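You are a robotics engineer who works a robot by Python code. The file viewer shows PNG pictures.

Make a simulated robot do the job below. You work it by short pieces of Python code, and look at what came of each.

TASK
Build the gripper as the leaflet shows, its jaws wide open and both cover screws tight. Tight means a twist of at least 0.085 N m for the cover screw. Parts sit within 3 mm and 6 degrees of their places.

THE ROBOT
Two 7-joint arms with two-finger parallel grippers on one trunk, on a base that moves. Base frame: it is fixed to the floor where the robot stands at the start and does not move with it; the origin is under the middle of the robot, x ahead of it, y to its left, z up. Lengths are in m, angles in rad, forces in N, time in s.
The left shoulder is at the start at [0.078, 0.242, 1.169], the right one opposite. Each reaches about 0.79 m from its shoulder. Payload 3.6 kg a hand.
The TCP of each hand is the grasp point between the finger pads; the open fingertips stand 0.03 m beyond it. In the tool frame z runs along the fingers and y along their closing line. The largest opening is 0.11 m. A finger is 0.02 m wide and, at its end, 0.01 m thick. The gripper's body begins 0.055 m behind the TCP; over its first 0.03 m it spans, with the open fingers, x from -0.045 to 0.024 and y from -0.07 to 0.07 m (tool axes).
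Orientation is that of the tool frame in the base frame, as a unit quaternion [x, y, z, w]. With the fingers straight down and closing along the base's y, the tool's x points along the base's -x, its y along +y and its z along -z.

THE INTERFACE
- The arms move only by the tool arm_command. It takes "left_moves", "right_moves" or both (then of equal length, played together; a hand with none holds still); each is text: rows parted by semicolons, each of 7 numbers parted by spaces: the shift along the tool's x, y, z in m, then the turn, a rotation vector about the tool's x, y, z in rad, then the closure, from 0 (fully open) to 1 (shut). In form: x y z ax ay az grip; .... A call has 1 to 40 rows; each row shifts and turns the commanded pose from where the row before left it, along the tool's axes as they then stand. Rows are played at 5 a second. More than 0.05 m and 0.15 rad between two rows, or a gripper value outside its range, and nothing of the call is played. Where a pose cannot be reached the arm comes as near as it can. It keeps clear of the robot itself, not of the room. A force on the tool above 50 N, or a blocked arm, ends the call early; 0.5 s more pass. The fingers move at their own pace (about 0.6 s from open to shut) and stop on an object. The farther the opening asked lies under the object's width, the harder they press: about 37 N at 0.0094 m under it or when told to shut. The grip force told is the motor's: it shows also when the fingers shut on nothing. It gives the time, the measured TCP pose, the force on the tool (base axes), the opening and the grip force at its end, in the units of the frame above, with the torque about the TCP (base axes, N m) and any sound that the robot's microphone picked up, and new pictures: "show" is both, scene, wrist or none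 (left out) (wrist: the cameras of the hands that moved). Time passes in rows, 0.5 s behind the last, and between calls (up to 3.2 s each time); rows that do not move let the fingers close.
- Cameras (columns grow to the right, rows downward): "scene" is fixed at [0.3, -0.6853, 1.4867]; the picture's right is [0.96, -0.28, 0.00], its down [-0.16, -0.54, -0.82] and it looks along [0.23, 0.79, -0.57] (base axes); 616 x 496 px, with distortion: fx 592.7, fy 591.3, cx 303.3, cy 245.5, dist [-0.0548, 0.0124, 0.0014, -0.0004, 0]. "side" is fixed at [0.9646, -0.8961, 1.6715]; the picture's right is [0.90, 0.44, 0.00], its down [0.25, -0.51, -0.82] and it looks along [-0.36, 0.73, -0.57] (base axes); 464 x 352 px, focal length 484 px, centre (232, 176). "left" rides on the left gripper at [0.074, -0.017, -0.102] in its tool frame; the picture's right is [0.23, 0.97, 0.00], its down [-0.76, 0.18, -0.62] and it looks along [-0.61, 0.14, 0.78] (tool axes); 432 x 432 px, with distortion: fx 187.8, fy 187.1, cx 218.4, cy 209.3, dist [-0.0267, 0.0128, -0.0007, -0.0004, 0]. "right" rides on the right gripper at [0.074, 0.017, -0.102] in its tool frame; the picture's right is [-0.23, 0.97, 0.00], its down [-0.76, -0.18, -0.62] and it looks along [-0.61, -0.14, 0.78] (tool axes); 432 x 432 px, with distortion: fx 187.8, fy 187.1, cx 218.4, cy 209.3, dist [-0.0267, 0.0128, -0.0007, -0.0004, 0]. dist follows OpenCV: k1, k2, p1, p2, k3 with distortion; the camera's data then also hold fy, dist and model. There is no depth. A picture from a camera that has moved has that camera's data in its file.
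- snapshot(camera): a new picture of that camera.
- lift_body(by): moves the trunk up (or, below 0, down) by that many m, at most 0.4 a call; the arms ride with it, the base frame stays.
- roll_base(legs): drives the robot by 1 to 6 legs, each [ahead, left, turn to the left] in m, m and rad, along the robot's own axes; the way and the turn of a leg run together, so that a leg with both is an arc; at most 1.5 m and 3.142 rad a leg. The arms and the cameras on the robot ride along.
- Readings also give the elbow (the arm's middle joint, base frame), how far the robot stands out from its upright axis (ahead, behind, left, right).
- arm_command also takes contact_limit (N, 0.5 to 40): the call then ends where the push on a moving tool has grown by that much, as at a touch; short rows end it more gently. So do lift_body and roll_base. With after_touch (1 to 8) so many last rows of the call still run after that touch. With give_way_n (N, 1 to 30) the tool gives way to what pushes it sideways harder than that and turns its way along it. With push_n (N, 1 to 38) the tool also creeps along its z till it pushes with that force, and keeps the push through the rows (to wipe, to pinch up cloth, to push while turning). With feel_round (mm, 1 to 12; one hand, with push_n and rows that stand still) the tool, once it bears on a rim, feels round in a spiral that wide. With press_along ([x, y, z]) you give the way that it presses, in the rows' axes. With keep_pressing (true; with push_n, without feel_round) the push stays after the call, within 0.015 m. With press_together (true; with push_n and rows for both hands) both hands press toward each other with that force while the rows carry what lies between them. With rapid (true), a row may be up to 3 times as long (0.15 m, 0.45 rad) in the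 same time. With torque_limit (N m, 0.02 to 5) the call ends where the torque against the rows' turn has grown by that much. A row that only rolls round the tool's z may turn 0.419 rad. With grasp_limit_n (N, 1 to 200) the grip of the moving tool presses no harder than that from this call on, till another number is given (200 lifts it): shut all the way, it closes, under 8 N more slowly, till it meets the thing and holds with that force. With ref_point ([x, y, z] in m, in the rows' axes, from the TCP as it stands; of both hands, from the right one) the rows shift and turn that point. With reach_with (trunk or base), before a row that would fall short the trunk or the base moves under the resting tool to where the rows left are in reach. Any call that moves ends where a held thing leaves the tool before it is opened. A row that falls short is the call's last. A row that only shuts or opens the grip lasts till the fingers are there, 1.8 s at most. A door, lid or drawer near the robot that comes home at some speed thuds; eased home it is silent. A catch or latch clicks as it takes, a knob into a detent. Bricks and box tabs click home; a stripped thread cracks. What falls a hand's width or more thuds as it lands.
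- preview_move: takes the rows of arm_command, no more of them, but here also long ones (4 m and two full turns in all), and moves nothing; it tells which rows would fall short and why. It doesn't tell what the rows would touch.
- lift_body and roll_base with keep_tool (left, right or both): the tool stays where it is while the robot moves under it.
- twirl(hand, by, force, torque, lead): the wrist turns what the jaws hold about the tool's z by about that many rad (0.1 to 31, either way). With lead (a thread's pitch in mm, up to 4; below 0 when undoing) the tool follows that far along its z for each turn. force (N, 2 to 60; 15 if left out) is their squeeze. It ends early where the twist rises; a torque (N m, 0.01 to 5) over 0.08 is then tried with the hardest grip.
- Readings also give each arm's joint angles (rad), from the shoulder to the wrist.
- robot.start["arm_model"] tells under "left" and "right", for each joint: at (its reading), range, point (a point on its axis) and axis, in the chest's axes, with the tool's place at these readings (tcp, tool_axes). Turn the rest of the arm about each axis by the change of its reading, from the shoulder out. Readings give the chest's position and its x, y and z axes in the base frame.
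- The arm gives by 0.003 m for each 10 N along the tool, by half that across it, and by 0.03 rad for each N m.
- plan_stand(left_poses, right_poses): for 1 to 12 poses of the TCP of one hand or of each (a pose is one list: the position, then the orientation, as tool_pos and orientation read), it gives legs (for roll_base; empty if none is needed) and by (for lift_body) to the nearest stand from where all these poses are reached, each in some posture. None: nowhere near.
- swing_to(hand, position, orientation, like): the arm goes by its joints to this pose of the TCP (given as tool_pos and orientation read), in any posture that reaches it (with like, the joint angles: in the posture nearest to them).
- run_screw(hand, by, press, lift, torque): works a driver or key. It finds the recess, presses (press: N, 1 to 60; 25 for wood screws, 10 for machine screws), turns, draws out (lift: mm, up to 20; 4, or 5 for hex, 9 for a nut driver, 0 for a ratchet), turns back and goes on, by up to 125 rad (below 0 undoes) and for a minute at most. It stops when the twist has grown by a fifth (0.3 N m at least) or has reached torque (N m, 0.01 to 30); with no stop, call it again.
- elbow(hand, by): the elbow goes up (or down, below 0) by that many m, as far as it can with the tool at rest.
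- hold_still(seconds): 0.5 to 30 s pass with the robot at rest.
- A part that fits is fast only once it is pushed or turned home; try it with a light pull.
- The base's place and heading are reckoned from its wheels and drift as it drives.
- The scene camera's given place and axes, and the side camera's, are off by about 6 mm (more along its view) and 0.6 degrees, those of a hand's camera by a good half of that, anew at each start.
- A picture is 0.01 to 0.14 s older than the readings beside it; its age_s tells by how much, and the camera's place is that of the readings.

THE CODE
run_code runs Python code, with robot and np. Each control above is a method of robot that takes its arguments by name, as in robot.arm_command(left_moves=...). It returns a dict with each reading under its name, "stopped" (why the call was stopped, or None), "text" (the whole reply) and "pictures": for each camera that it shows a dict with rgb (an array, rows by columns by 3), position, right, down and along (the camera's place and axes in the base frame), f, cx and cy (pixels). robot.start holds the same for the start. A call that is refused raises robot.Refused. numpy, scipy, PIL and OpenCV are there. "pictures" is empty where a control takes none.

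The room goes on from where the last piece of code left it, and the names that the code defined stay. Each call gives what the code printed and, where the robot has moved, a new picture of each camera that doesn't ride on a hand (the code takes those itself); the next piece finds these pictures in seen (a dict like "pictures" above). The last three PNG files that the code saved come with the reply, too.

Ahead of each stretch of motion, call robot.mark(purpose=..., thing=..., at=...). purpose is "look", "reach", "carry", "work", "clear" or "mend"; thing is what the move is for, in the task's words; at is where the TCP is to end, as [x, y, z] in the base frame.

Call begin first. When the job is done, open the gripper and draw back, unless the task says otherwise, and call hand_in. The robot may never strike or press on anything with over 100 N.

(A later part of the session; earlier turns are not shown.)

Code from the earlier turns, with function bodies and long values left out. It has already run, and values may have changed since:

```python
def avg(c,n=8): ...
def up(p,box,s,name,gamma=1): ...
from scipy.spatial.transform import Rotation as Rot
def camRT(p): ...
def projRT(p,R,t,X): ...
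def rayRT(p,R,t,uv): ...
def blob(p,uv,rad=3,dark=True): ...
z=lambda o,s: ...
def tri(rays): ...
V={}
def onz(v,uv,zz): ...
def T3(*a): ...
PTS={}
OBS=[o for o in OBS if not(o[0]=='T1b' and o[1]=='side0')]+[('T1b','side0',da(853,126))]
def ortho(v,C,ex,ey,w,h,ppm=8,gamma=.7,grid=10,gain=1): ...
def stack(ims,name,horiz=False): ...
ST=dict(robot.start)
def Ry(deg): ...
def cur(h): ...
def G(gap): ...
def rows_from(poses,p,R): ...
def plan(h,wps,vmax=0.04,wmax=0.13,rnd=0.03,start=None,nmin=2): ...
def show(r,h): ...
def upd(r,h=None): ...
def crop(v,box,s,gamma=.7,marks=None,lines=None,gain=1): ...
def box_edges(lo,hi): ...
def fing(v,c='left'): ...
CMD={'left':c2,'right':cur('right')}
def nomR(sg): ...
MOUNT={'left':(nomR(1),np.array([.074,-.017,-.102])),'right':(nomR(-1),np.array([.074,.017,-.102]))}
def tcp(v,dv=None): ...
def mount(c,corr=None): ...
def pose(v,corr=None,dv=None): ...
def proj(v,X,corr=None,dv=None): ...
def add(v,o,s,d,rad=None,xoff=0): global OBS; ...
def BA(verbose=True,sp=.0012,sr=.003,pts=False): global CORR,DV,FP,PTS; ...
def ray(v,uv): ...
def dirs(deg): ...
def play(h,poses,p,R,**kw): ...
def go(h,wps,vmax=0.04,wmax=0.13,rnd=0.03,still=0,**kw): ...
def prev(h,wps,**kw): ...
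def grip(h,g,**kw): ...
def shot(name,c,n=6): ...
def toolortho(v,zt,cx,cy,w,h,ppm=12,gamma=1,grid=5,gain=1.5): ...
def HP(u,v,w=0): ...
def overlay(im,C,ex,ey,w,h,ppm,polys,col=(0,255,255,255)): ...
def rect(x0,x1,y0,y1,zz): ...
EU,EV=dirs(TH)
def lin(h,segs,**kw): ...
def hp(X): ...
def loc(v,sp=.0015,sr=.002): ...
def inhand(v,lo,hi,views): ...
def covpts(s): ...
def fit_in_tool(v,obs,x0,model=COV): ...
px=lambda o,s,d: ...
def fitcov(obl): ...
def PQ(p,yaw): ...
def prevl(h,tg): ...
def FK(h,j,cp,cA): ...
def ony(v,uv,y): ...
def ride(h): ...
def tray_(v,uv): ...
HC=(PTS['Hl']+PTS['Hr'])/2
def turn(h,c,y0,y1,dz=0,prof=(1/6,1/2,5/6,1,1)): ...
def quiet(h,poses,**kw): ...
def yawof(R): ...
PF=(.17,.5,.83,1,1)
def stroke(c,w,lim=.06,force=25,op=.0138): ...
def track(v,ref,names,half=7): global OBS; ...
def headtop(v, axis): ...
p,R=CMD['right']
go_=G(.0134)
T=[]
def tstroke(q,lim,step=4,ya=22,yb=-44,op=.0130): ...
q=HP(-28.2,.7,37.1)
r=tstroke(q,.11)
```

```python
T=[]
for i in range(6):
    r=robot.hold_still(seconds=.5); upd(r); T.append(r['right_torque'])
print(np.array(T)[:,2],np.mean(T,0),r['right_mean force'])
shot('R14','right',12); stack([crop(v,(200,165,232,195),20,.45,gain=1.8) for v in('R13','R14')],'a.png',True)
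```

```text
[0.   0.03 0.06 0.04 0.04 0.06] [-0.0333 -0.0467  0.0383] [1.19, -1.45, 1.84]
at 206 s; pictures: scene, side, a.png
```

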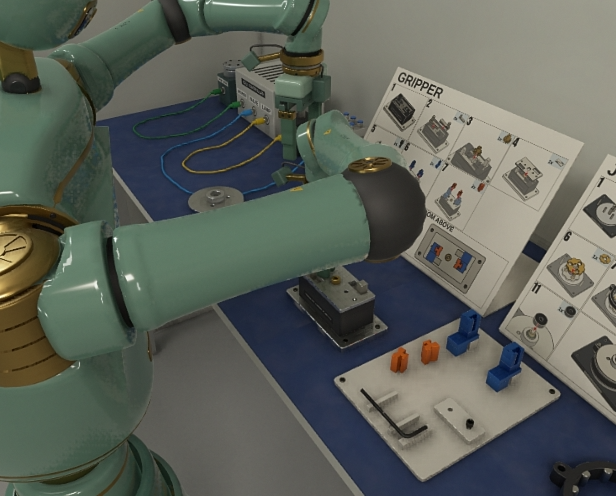

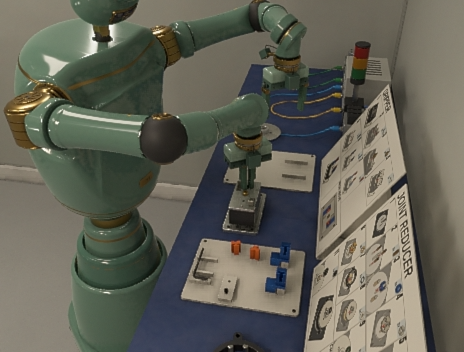

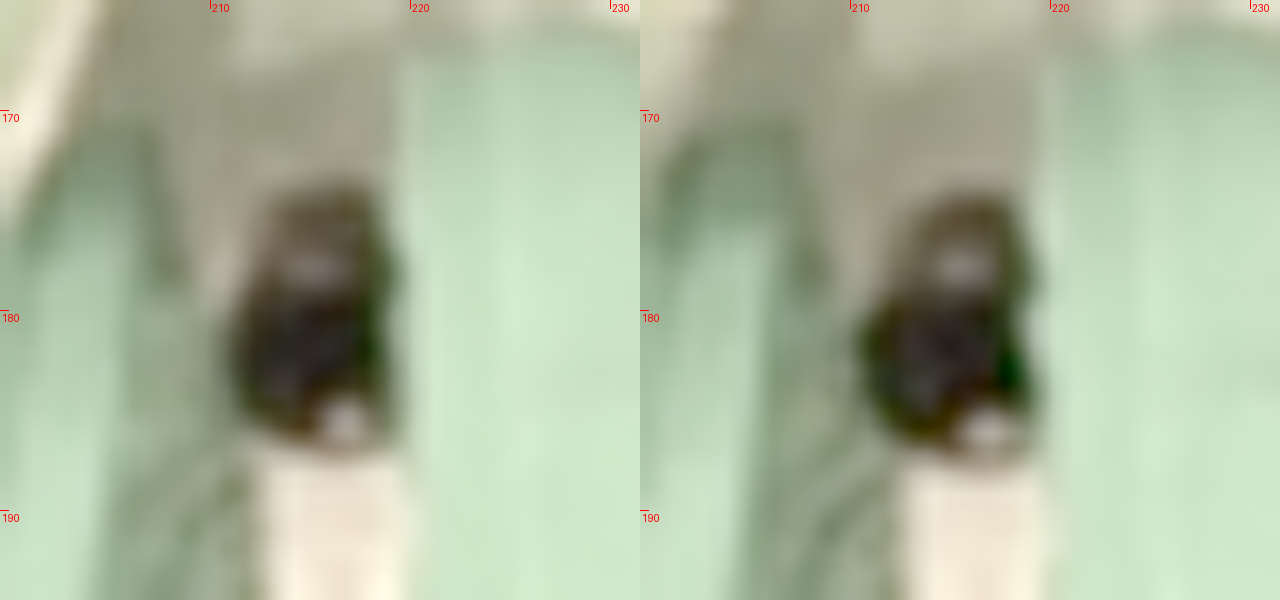

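```python
q=HP(-28.1,.7,37.1)
p,R=CMD['right']; y=yawof(R); go_=G(.013)
r=quiet('right',[(p,R,go_)]+[(q,Ry(y+(22-y)*f),go_) for f in PF]+[(q,Ry(22),go_),(q,Ry(22),1.)],grasp_limit_n=200); show(r,'right')
y=22
for lim in(.07,.085,.10,.12):
    r=quiet('right',[(q,Ry(y-3*i),1.) for i in range(1,6)],torque_limit=lim); print(lim,end=' '); show(r,'right')
    if not r['stopped']: break
    y=yawof(cur('right')[1]); CMD['right']=(q,Ry(y))
```

```text
right t 208.5 pos [0.5475, 0.019, 0.9544] yaw 22.49 zax [ 0.  0. -1.] F [0.8, -0.3, 0.6] T [-0.11, 0.01, 0.02] gap 0.0083 gf 36.9 stopped: None
    ["right joints allow a turn about the tool's z of: [5.934, -0.524]"]
0.07 right t 209.3 pos [0.5475, 0.0191, 0.9544] yaw 20.87 zax [ 0.  0. -1.] F [-1.5, -1.6, -0.2] T [0.0, -0.02, 0.01] gap 0.0084 gf 36.9 stopped: stopped in row 2 (right hand): the torque grew by the amount asked; the commanded pose is now the measured one
    ["right joints allow a turn about the tool's z of: [5.934, -0.524]", 'stopped in row 2 (right hand): the torque grew by the amount asked; the commanded pose is now the measured one']
0.085 right t 210.2 pos [0.5478, 0.0192, 0.9544] yaw 19.23 zax [ 0.0023 -0.0016 -1.    ] F [-0.4, -0.9, 1.9] T [0.02, 0.01, 0.02] gap 0.0084 gf 37.4 stopped: stopped in row 2 (right hand): the torque grew by the amount asked; the commanded pose is now the measured one
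    ["right joints allow a turn about the tool's z of: [5.934, -0.524]", 'stopped in row 2 (right hand): the torque grew by the amount asked; the commanded pose is now the measured one']
0.1 right t 211.0 pos [0.5476, 0.0191, 0.9543] yaw 17.36 zax [ 0.0006 -0.004  -1.    ] F [0.1, -1.4, 0.3] T [-0.03, -0.03, 0.0] gap 0.0084 gf 37.4 stopped: stopped in row 3 (right hand): the torque grew by the amount asked; the commanded pose is now the measured one
    ["right joints allow a turn about the tool's z of: [5.934, -0.524]", 'stopped in row 3 (right hand): the torque grew by the amount asked; the commanded pose is now the measured one']
0.12 right t 211.9 pos [0.5477, 0.0192, 0.9544] yaw 14.36 zax [ 0.0008 -0.006  -1.    ] F [1.1, -0.1, 0.9] T [-0.01, -0.05, -0.03] gap 0.0085 gf 37.4 stopped: stopped in row 3 (right hand): the torque grew by the amount asked; the commanded pose is now the measured one
    ["right joints allow a turn about the tool's z of: [5.76, -0.524]", 'stopped in row 3 (right hand): the torque grew by the amount asked; the commanded pose is now the measured one']
at 212 s; pictures: scene, side
```

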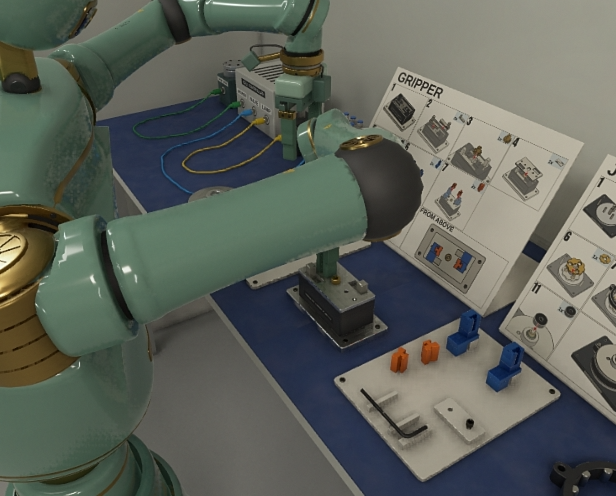

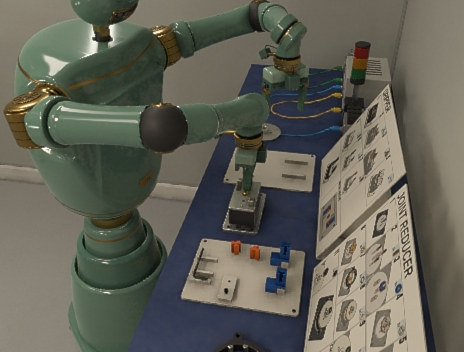

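```python
r=quiet('right',[(q,Ry(y-2*i),1.) for i in range(1,11)],torque_limit=.14); show(r,'right')
y=yawof(cur('right')[1]); CMD['right']=(q,Ry(y))
shot('R15','right'); crop('R15',(90,80,330,250),6,.6,marks=[proj('R15',PTS[n])[0] for n in['Bnl','Bfl','Bnr','D1','D4','D5','Hub']]).save('a.png')
```

```text
right t 214.5 pos [0.5491, 0.0205, 0.9537] yaw -5.62 zax [-0.0085 -0.0096 -0.9999] F [-0.8, -0.6, -0.3] T [0.0, 0.01, 0.05] gap 0.0085 gf 37.2 stopped: None
    ["right joints allow a turn about the tool's z of: [5.411, -0.873]"]
at 214 s; pictures: scene, side, a.png
```

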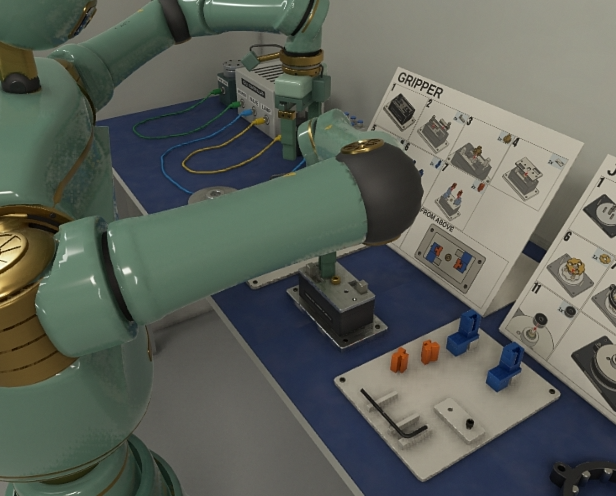

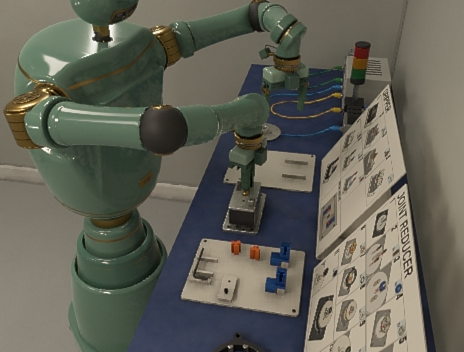

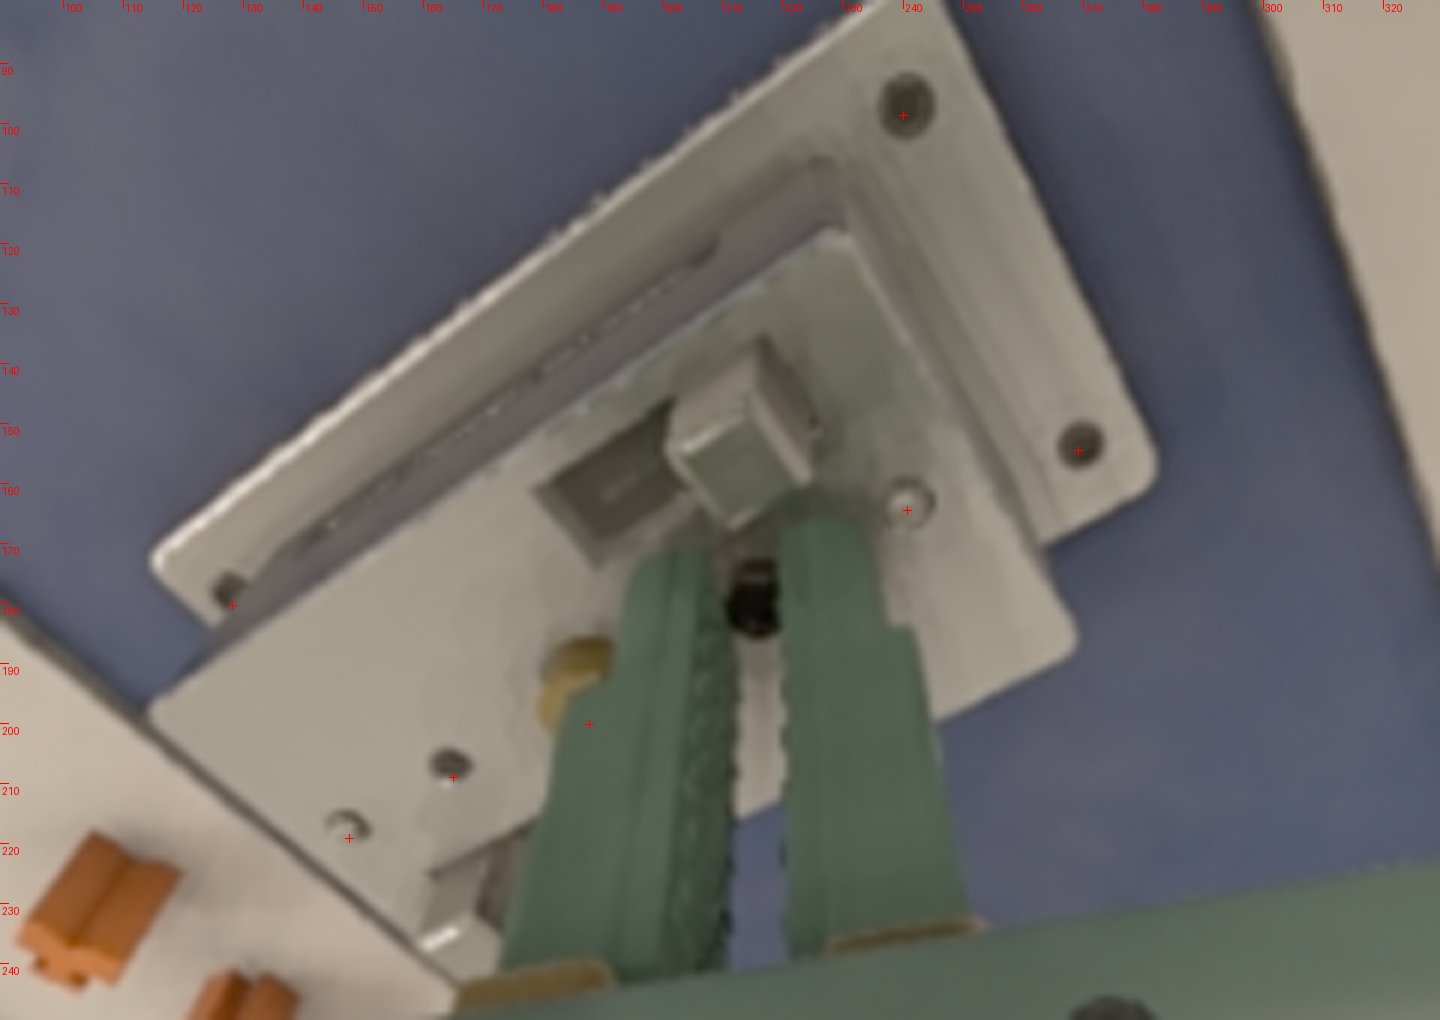

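```python
add('R15',(90,80),6,{'Bnl':(906,105),'Bfl':(1081,444)},5.5)
add('R15',(90,80),6,{'D1':(909,503),'D4':(451,767),'D5':(347,830)})
loc('R15',.002,.008)
def camread(v):
    c=V[v]['cam']; p,R=V[v]['cmd']; Rc,t=camRT(V[v]); q=t-Rc@MOUNT[c][0].T@MOUNT[c][1]
    print(v,'read',((V[v]['tcp'][0]-p)*1000).round(1),((V[v]['tcp'][1]*R.inv()).as_rotvec()*1000).round(1),'cam',((q-p)*1000).round(1),(Rot.from_matrix(Rc@MOUNT[c][0].T@R.as_matrix().T).as_rotvec()*1000).round(1))
camread('R15')
fk=FK('right',ST['right_joint angles'],np.array(ST['chest position']),ST['chest axes']); print(hp(fk[0]),Rot.from_matrix(fk[1]@CMD['right'][1].as_matrix().T).as_rotvec()*1000)
print(headtop('R15',(-28,.2)))
```

```text
R15 dv [ 1.04 -0.19  0.18 -4.69  0.36  4.89] res [[0.0, 0.0], [-0.1, -0.1], [-0.0, -0.1], [0.0, 0.4], [-0.0, -0.1]] tcp(h) [-27.64   1.65  37.28]
R15 read [ 0.8 -0.1  1.5] [-9.6  8.5  0. ] cam [1.6 0.1 0.5] [-8.3  5.   0.1]
[-27.7416   1.0831  38.9482] [-8.1614  4.0415  0.3108]
12.399999999999984
at 214 s; pictures: none, as the robot has not moved
```

```python
p,R=CMD['right']; CMD['right']=(p+[.001,-.0001,.0006],Rot.from_rotvec([-.007,.0035,.0015])*R)
robot.mark(purpose='clear',thing='first cover screw',at=(p+[0,0,.035]).tolist())
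grip('right',G(.0135))
s2=PTS['Sc2'].copy(); gS=s2+[0,0,.0253]
robot.mark(purpose='reach',thing='second cover screw',at=gS.tolist())
p,R=CMD['right']
go('right',[(p+[0,0,.04],Ry(-6),G(.0135)),(np.r_[s2[:2],.985],Ry(-20),G(.024)),(gS+[0,0,.022],Ry(-20),G(.024))],vmax=.035,rnd=.025)
lin('right',[(gS+[0,0,.012],None,4)]); shot('R16','right')
crop('R16',(60,0,432,260),4,.8,marks=[proj('R16',PTS[n])[0] for n in['Sc2','Kd','Rl1','Rl2','Bk','J1a','J1b','J2a','J2b','P2a','P2b','P2c','T2b']]).save('a.png')
```

```text
right t 215.0 pos [0.5489, 0.0216, 0.954] yaw -5.73 zax [-0.0003 -0.006  -1.    ] F [-0.4, -0.3, -0.6] T [-0.03, 0.02, -0.03] gap 0.0137 gf 0.1 stopped: None
    ["right joints allow a turn about the tool's z of: [5.411, -0.873]"]
   read-cmd [-0.4  1.1  1.2]
right t 218.2 pos [0.636, -0.2809, 0.9329] yaw -20.15 zax [ 0.0039 -0.0007 -1.    ] F [1.0, -0.2, 0.5] T [0.04, 0.03, -0.01] gap 0.0231 gf 0.0 stopped: None
    ["right joints allow a turn about the tool's z of: [5.934, -0.524]"]
   read-cmd [-1.6  0.8  0.5]
right t 219.5 pos [0.6357, -0.2815, 0.9233] yaw -20.15 zax [ 0.0039 -0.0007 -1.    ] F [-0.2, -0.1, -1.1] T [0.0, -0.03, 0.04] gap 0.0231 gf 0.1 stopped: None
    ["right joints allow a turn about the tool's z of: [5.76, -0.524]"]
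   read-cmd [-1.9  0.2  0.9]
at 219 s; pictures: scene, side, a.png
```

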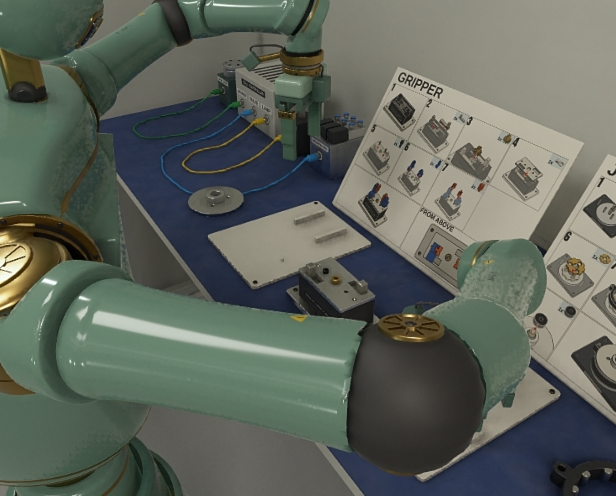

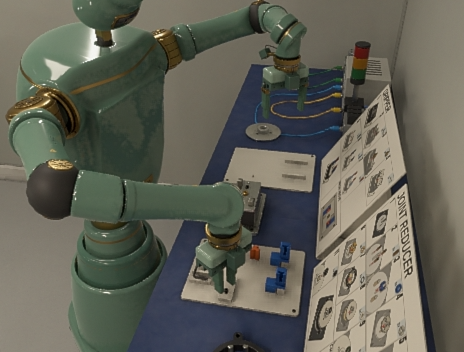

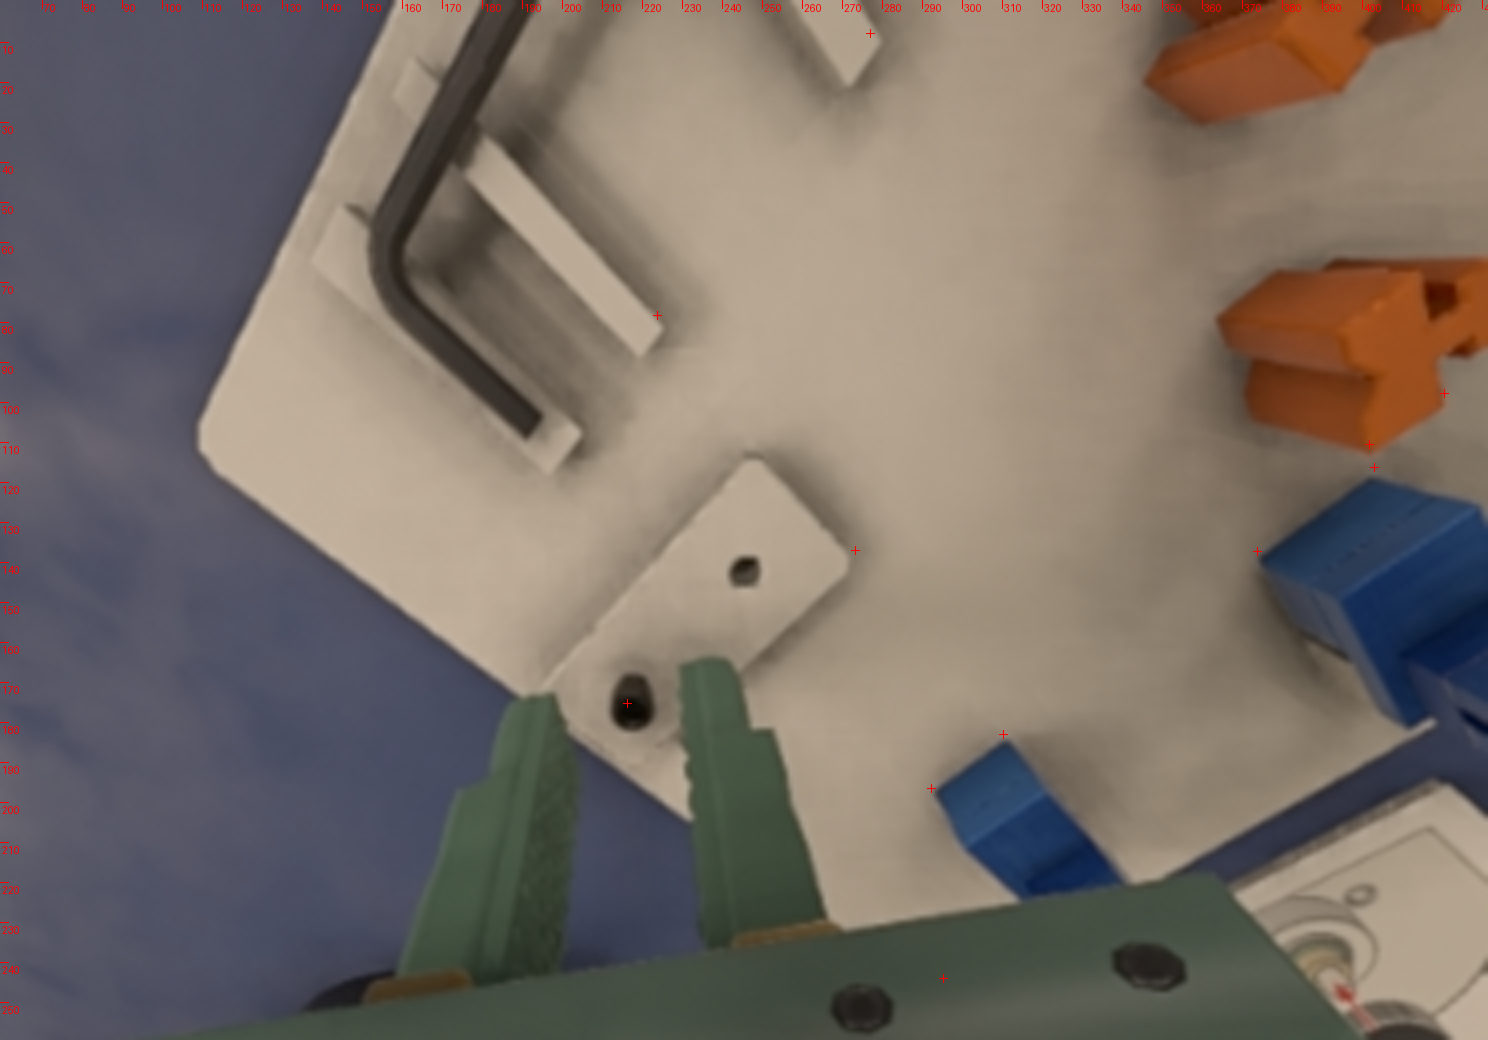

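```python
add('R16',(60,0),4,{'Sc2':(632,709),'Rl1':(883,41),'Rl2':(665,328),'J1a':(1257,561),'J1b':(1374,476),'J2a':(934,793),'J2b':(1007,738),'P2a':(1370,455),'P2b':(1447,402)})
loc('R16',.002,.004); camread('R16')
p,R=tcp('R16'); print(R.inv().apply(PTS['Sc2']-p)*1000)
t,d=tray_('R16',[uv for n,v,uv in OBS if n=='Sc2' and v=='R16'][0]); zz=R.inv().apply(PTS['Sc2']-p)[2]; print((t+d*(zz-t[2])/d[2])*1000)
```

```text
R16 dv [-1.53 -0.59 -0.82  5.28 -6.94  4.99] res [[0.2, -0.1], [-0.7, 0.3], [0.0, -1.4], [0.2, -0.7], [0.0, 0.0], [-0.1, -0.0], [-0.4, 0.2], [0.5, -0.2], [-0.1, 0.7]] tcp(h) [287.14   7.12   6.47]
R16 read [-1.9  0.2  0.9] [-0.7 -3.9 -2.6] cam [-2.7  0.1  0. ] [-1.6 -4.3 -1.4]
[-1.0677  0.8001 36.488 ]
[-1.1122  0.6211 36.488 ]
at 219 s; pictures: none, as the robot has not moved
```

```python
p,R=CMD['right']; CMD['right']=(p+[-.0016,-.0004,-.0005],Rot.from_rotvec([0,-.004,0])*R)
p,R=CMD['right']; q=p+Ry(-20).apply([-.0009,.0010,.0114])
lin('right',[(q+[0,0,.005],Ry(-20),2,G(.019)),(q,None,3,G(.017)),(q,None,1,1.)],grasp_limit_n=25); shot('R17','right')
robot.mark(purpose='carry',thing='second cover screw',at=HP(28,0,42).tolist())
lin('right',[(q+[0,0,.004],None,2),(q+[0,0,.02],None,3)],contact_limit=8); shot('R18','right')
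stack([crop(v,(185,150,250,210),10,.7) for v in('R6','R18')],'a.png',True)
```

```text
right t 221.4 pos [0.6379, -0.2828, 0.9145] yaw -20.15 zax [ 0.  0. -1.] F [0.7, -0.8, 0.0] T [0.04, 0.01, 0.0] gap 0.0086 gf 24.8 stopped: None
    ["right joints allow a turn about the tool's z of: [5.76, -0.524]"]
   read-cmd [ 0.7 -1.3  4. ]
right t 222.8 pos [0.6366, -0.2801, 0.9332] yaw -20.15 zax [ 0.002  -0.0003 -1.    ] F [0.0, 1.0, 0.0] T [-0.03, -0.03, 0.0] gap 0.0086 gf 25.2 stopped: None
    ["right joints allow a turn about the tool's z of: [5.934, -0.524]"]
   read-cmd [-0.6  1.4  2.7]
at 223 s; pictures: scene, side, a.png
```

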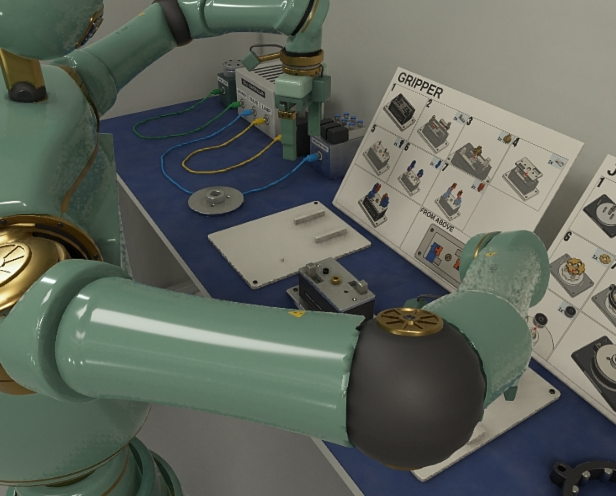

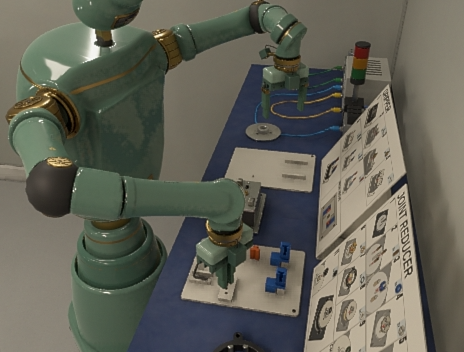

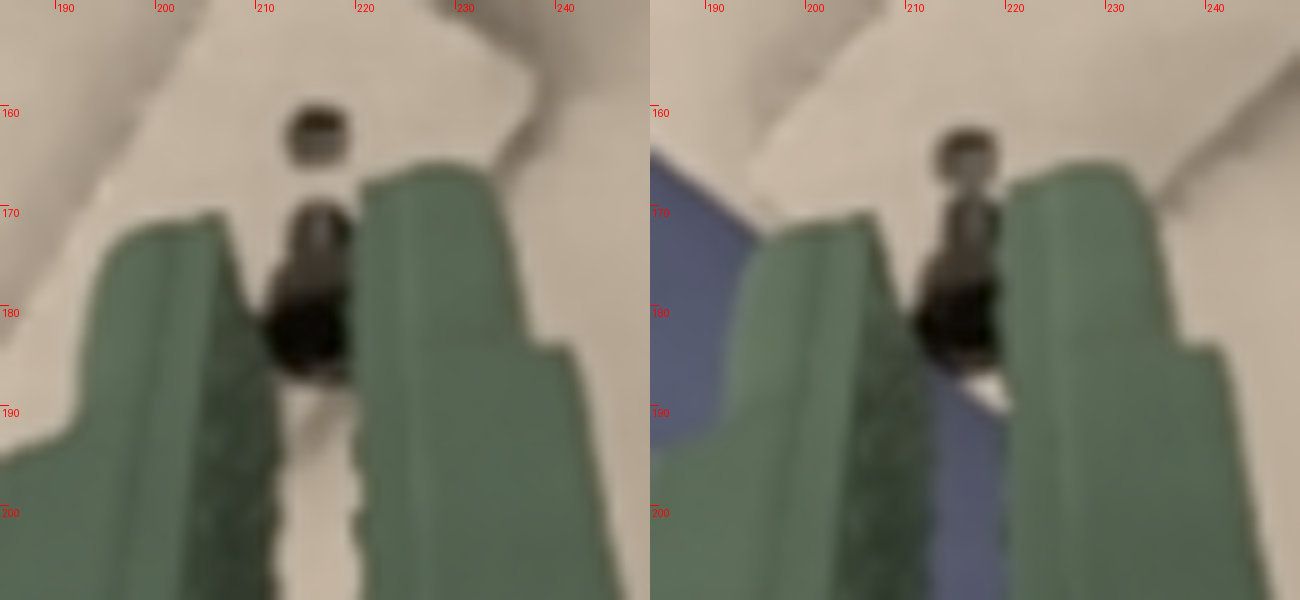

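```python
p,R=CMD['right']; CMD['right']=(p+[0,0,.001],R); p=CMD['right'][0]
go('right',[(np.r_[p[:2],HC[2]+.078],Ry(-15),1),(HP(27.8,.1,78),Ry(20),1),(HP(27.8,.1,63),Ry(20),1)],vmax=.035,rnd=.025)
lin('right',[(HP(27.8,.1,55),None,5)]); shot('R19','right')
crop('R19',(130,70,360,250),6,.7,marks=[proj('R19',PTS[n])[0] for n in['Bnl','Bfr','Bnr','D1','D4','D5','Hub']]).save('a.png')
```

```text
right t 225.6 pos [0.5607, -0.0343, 0.9805] yaw 19.70 zax [ 0.0016  0.0023 -1.    ] F [0.2, 0.5, 0.5] T [0.0, -0.01, 0.0] gap 0.0086 gf 24.7 stopped: None
    ["right joints allow a turn about the tool's z of: [5.934, -0.349]"]
   read-cmd [-1.5 -0.7  2.4]
right t 226.9 pos [0.5636, -0.0332, 0.9706] yaw 19.70 zax [ 0.0013  0.0043 -1.    ] F [0.2, 0.3, -0.5] T [0.05, 0.0, -0.02] gap 0.0086 gf 24.6 stopped: None
    ["right joints allow a turn about the tool's z of: [5.934, -0.524]"]
   read-cmd [1.4 0.4 0.5]
at 227 s; pictures: scene, side, a.png
```

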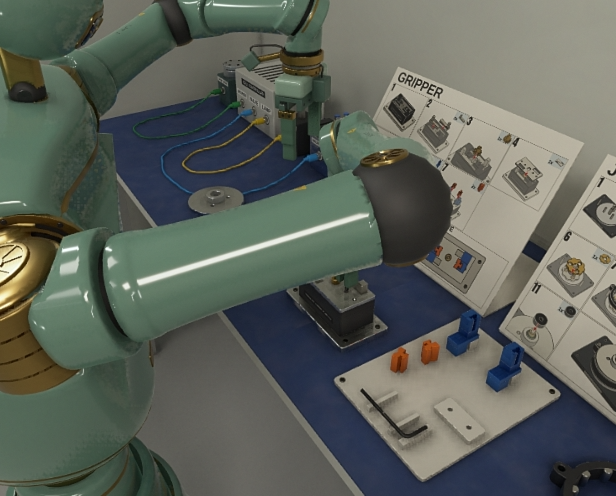

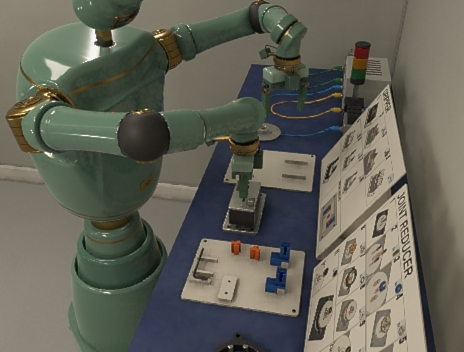

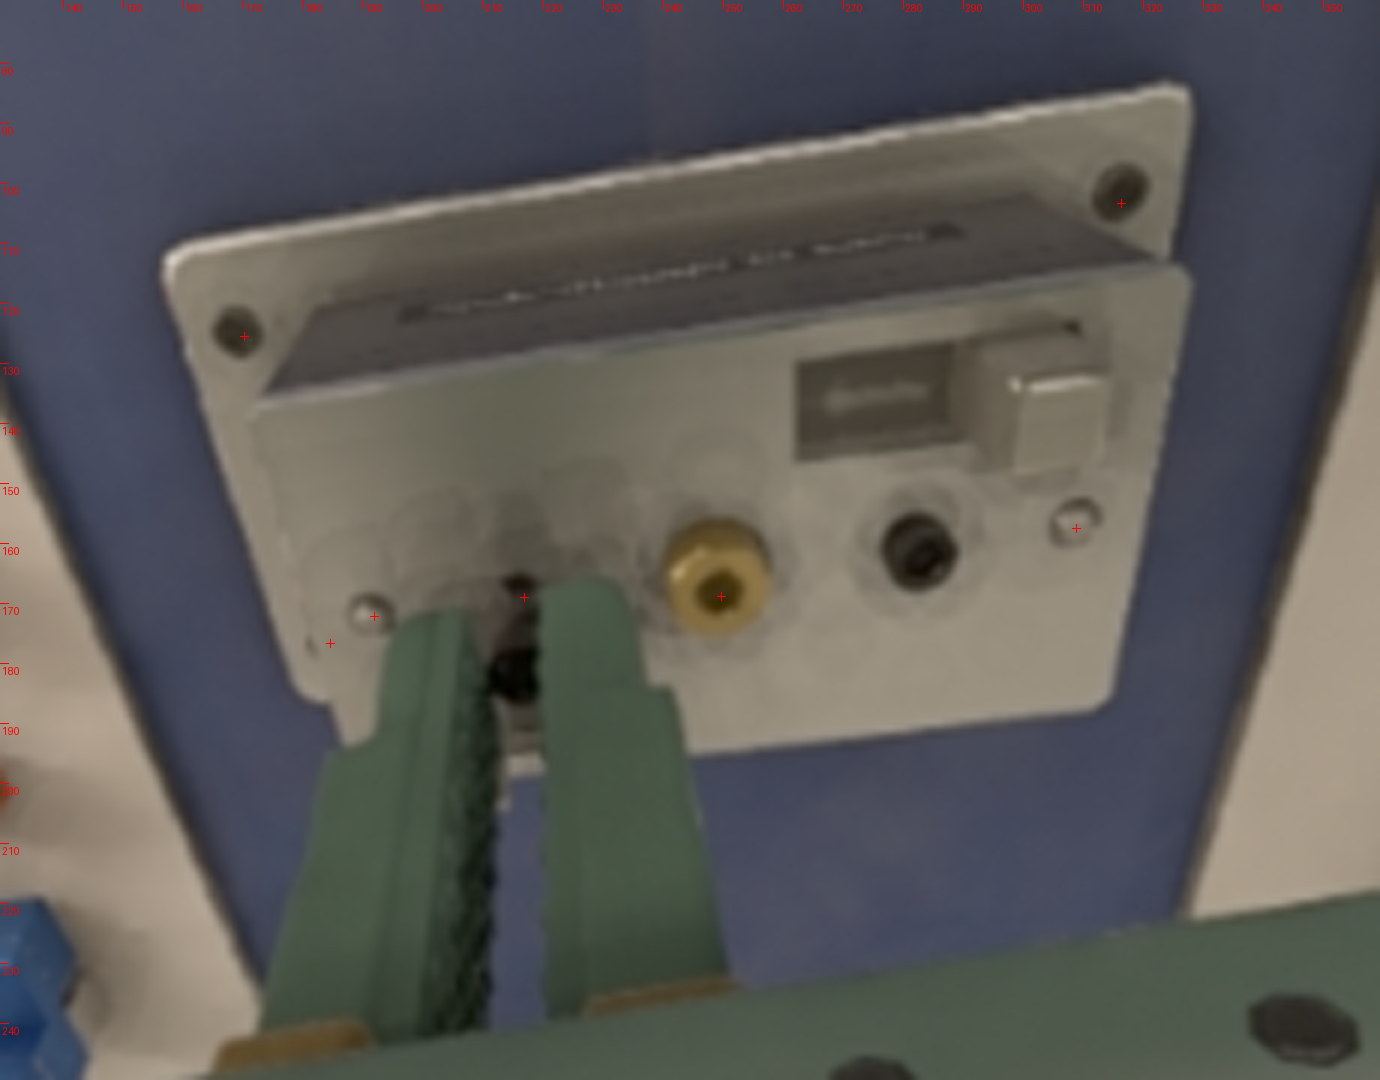

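```python
add('R19',(130,70),6,{'Bnr':(238,331),'Bnl':(1121,192)},5.5)
add('R19',(130,70),6,{'D1':(1076,523),'D5':(371,615),'Hub':(720,592)})
loc('R19',.002,.004); camread('R19')
stack([ortho('R19',HP(0,0,6.4),EU,EV,130,70,10,.7,5),ortho('R7',HP(0,0,21),EU,EV,130,70,10,.7,5)],'a.png')
```

```text
R19 dv [ 0.66  0.39 -0.6   2.96 -1.07 -3.28] res [[0.0, 0.0], [0.0, 0.1], [0.1, -0.1], [0.0, -0.2], [-0.1, 0.2]] tcp(h) [27.6   0.84 54.4 ]
R19 read [1.4 0.4 0.5] [ 4.3 -1.3 -5.3] cam [ 2.1  0.7 -0.6] [ 2.7 -1.9 -6.3]
at 227 s; pictures: a.png
```

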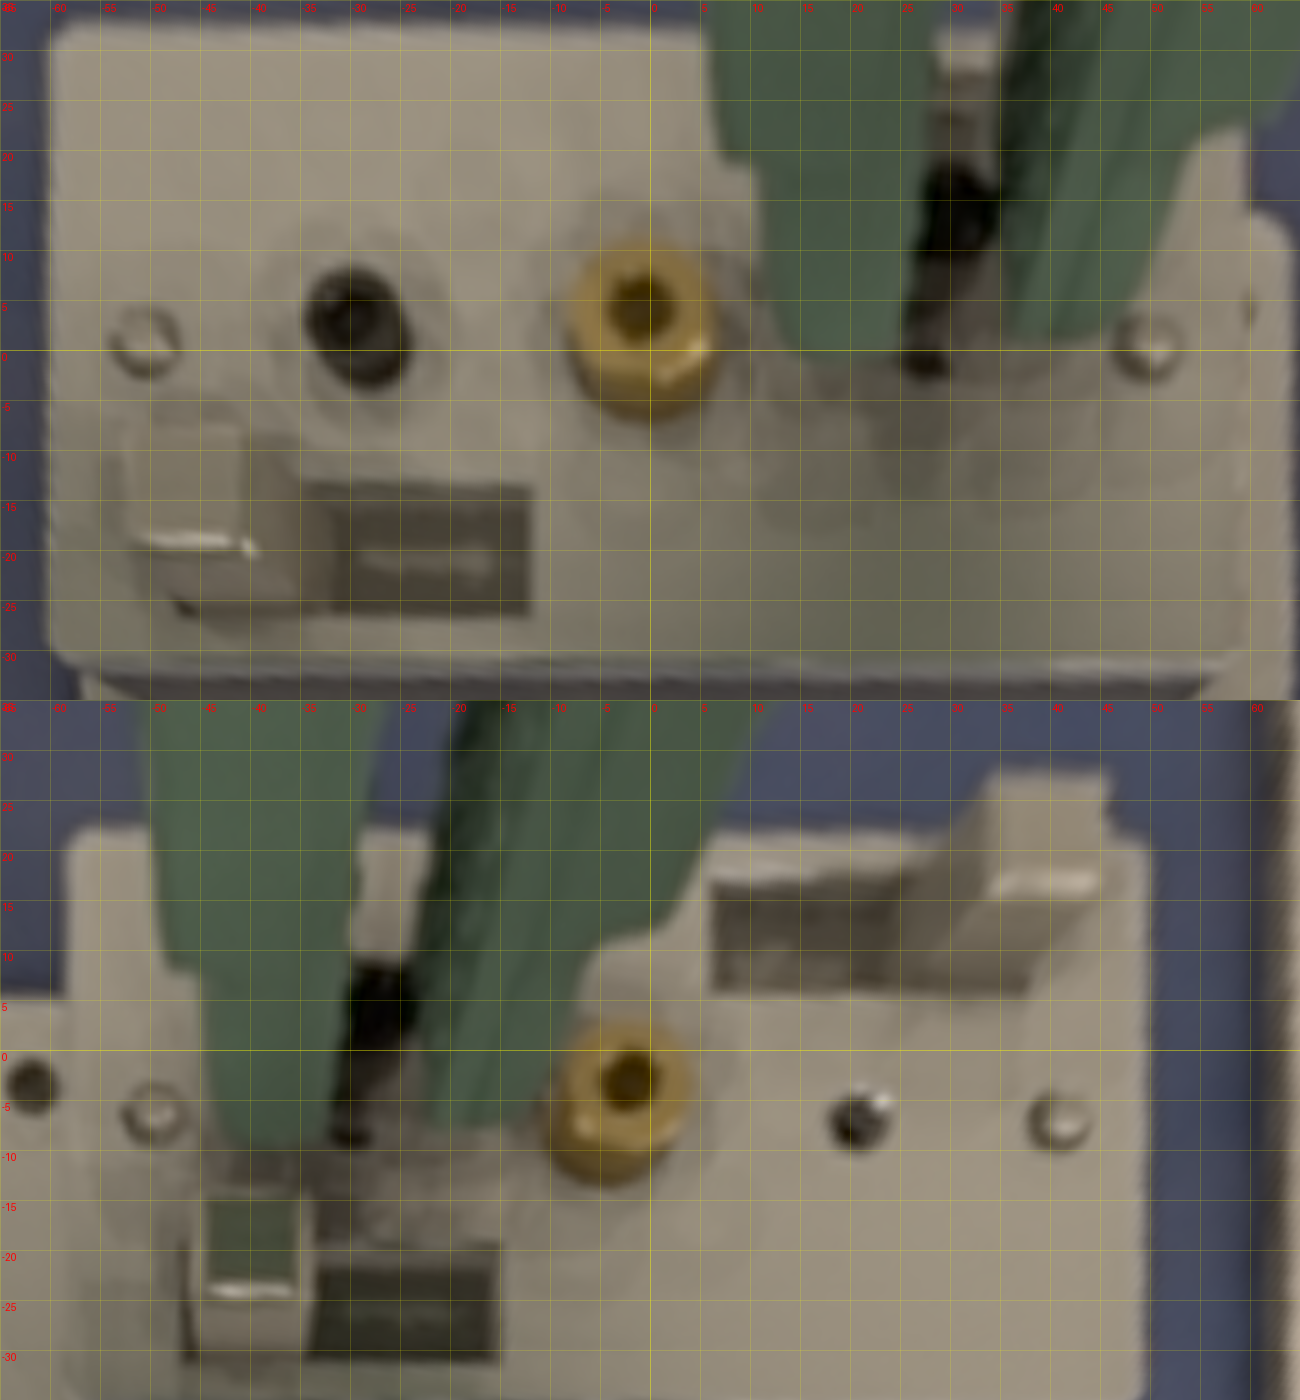

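```python
p,R=CMD['right']; CMD['right']=(p+[.0006,.0004,-.0004],Rot.from_rotvec([.003,-.001,-.004])*R)
r=lin('right',[(HP(27.9,.3,52),Ry(20),2),(HP(27.9,.3,38.5),None,15)],contact_limit=4)
print(hp(cur('right')[0]))
shot('R20','right'); crop('R20',(130,70,360,250),6,.7).save('a.png')
```

```text
right t 230.4 pos [0.5627, -0.0338, 0.9596] yaw 19.92 zax [-0.002  -0.0003 -1.    ] F [-2.0, -1.2, 1.9] T [-0.02, 0.06, -0.04] gap 0.0085 gf 23.9 stopped: stopped in row 15 (right hand): the force on the tool changed by as much as was asked; the commanded pose now lies on the row's line, as far along as the tool got
    ["right joints allow a turn about the tool's z of: [5.934, -0.524]", "stopped in row 15 (right hand): the force on the tool changed by as much as was asked; the commanded pose now lies on the row's line, as far along as the tool got"]
   read-cmd [ 0.3 -0.2  6. ]
[28.1353  0.5523 44.4672]
at 230 s; pictures: scene, side, a.png
```

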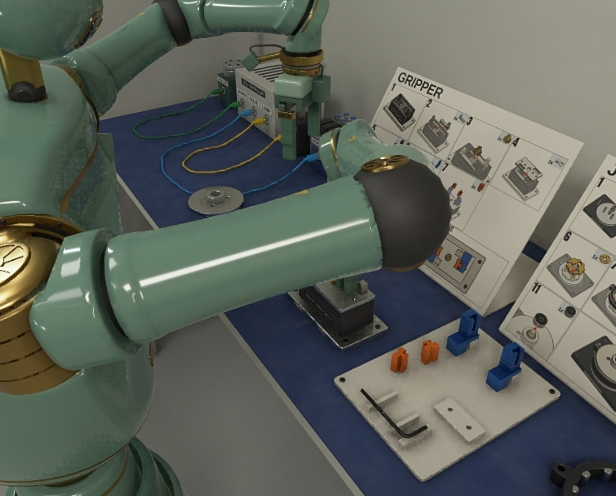

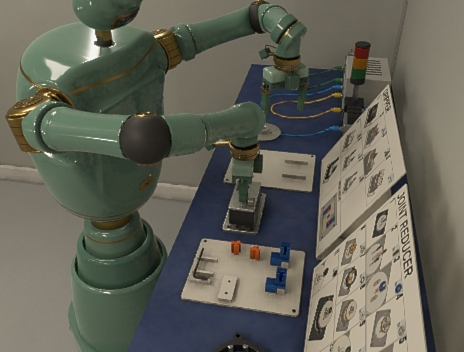

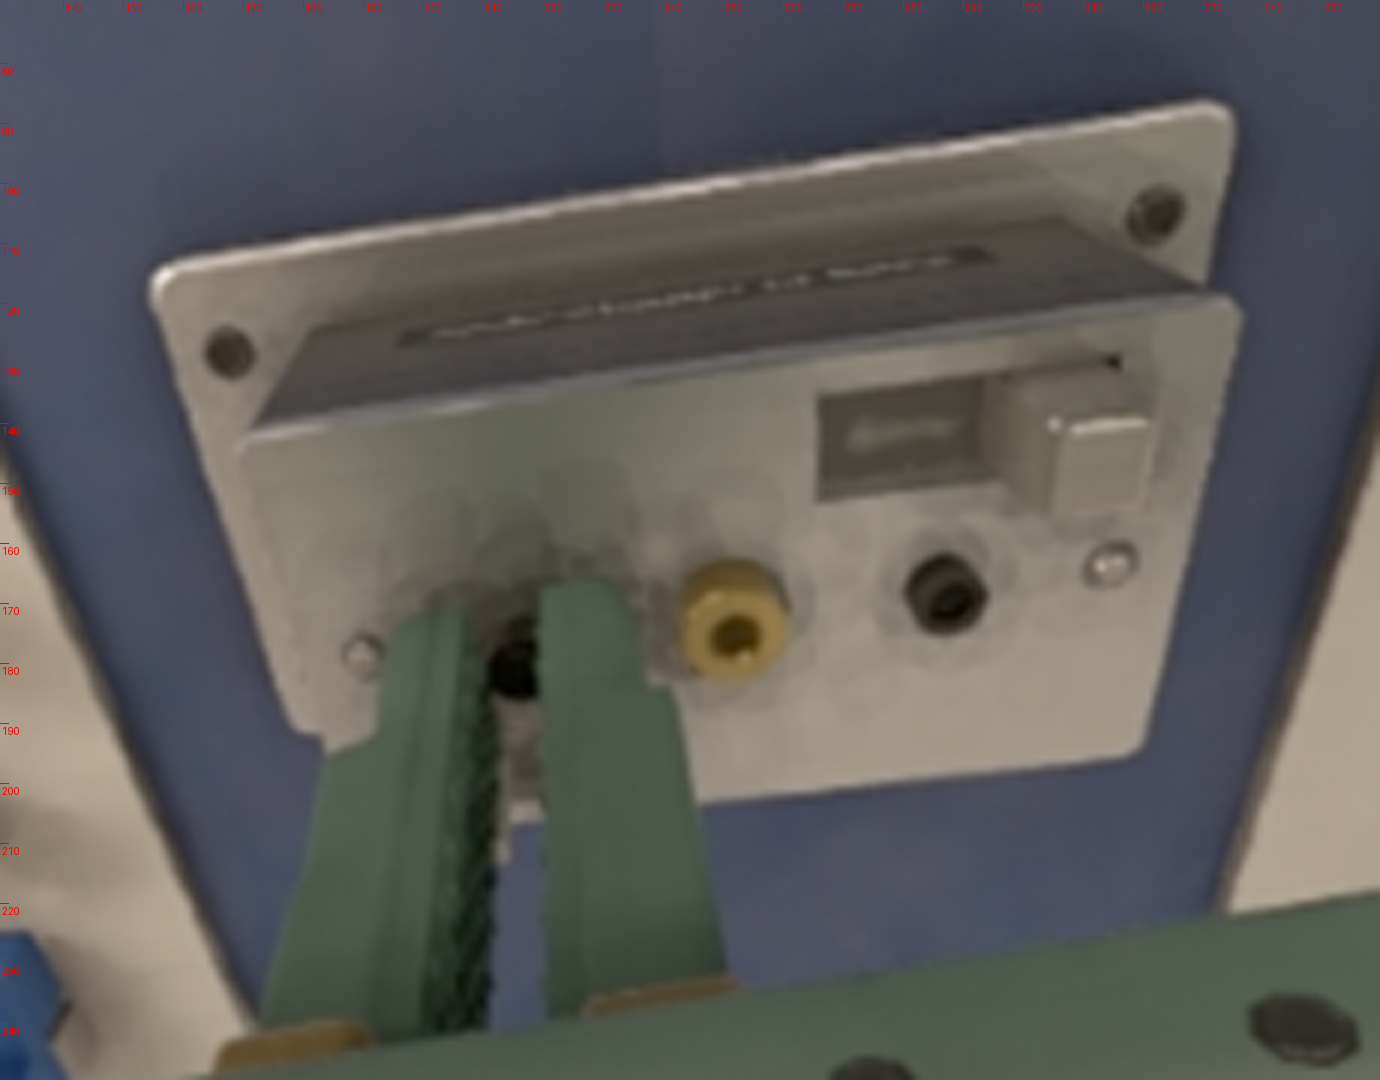

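```python
CMD['right']=(HP(27.9,.3,42.3),CMD['right'][1]); V['R20']['cmd']=CMD['right']
track('R20','R19',['Bnr','Bnl','D1','Hub']); loc('R20'); print(headtop('R20',(27.8,0)))
robot.mark(purpose='work',thing='second cover screw',at=HP(28,0,38).tolist())
c=HP(28.0,.0,42.3); p,R=CMD['right']
r=play('right',[(c,R,1.)]+turn('right',c,20,-46,-.0002,(.08,.25,.42,.58,.75,.92,1,1)),p,R,push_n=3)
print(hp(cur('right')[0]))
c=HP(28.0,.0,0); w=41.0
for i in range(5):
    r=stroke(c,w,op=.0134); w-=.19
    if r['stopped']: break
shot('R21','right'); crop('R21',(130,20,360,250),5,.7,marks=[proj('R21',PTS[n])[0] for n in['Bnl','Bfl','Bfr','Bnr','D1','D5','Hub','T2a']]).save('a.png')
```

```text
R20 dv [-0.06 -0.2   0.88  0.21  0.24  1.23] res [[0.1, 0.0], [-0.0, -0.1], [0.1, -0.2], [-0.2, 0.4]] tcp(h) [28.08  0.2  43.18]
16.29999999999997
right t 232.4 pos [0.5629, -0.0356, 0.958] yaw -46.31 zax [-0.0045 -0.0003 -1.    ] F [1.9, -2.1, 1.3] T [-0.03, -0.05, 0.0] gap 0.0077 gf 28.5 stopped: None
    ["right joints allow a turn about the tool's z of: [4.887, -1.571]"]
   read-cmd [ 0.8 -1.8  0.8]
[29.9257  0.2796 42.8672]
t 236.0 w 41.0 read [27.9  0.2 41. ] yaw -46.4 F0 [-0.9, -1.1, 1.0] F [0.3, -3.7, 1.7] Tz -0.02 -0.01 gap 0.0084   []
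t 239.2 w 40.8 read [29.2  0.  40.5] yaw -46.2 F0 [-1.1, 0.2, 0.4] F [0.6, -2.0, 2.2] Tz -0.02 0.0 gap 0.0084   []
t 242.7 w 40.6 read [29.   0.3 40.4] yaw -46.2 F0 [0.9, -1.9, -0.4] F [0.9, -4.1, 0.1] Tz -0.03 0.0 gap 0.0087   []
t 246.2 w 40.4 read [29.1 -1.4 40.4] yaw -46.4 F0 [1.0, -1.9, -0.1] F [-1.6, -3.5, 2.3] Tz -0.03 0.0 gap 0.0087   []
t 249.7 w 40.2 read [29.  -1.4 39.9] yaw -46.5 F0 [0.9, -0.7, -0.6] F [0.3, -4.8, 1.3] Tz 0.02 -0.04 gap 0.0087   []
at 250 s; pictures: scene, side, a.png
```

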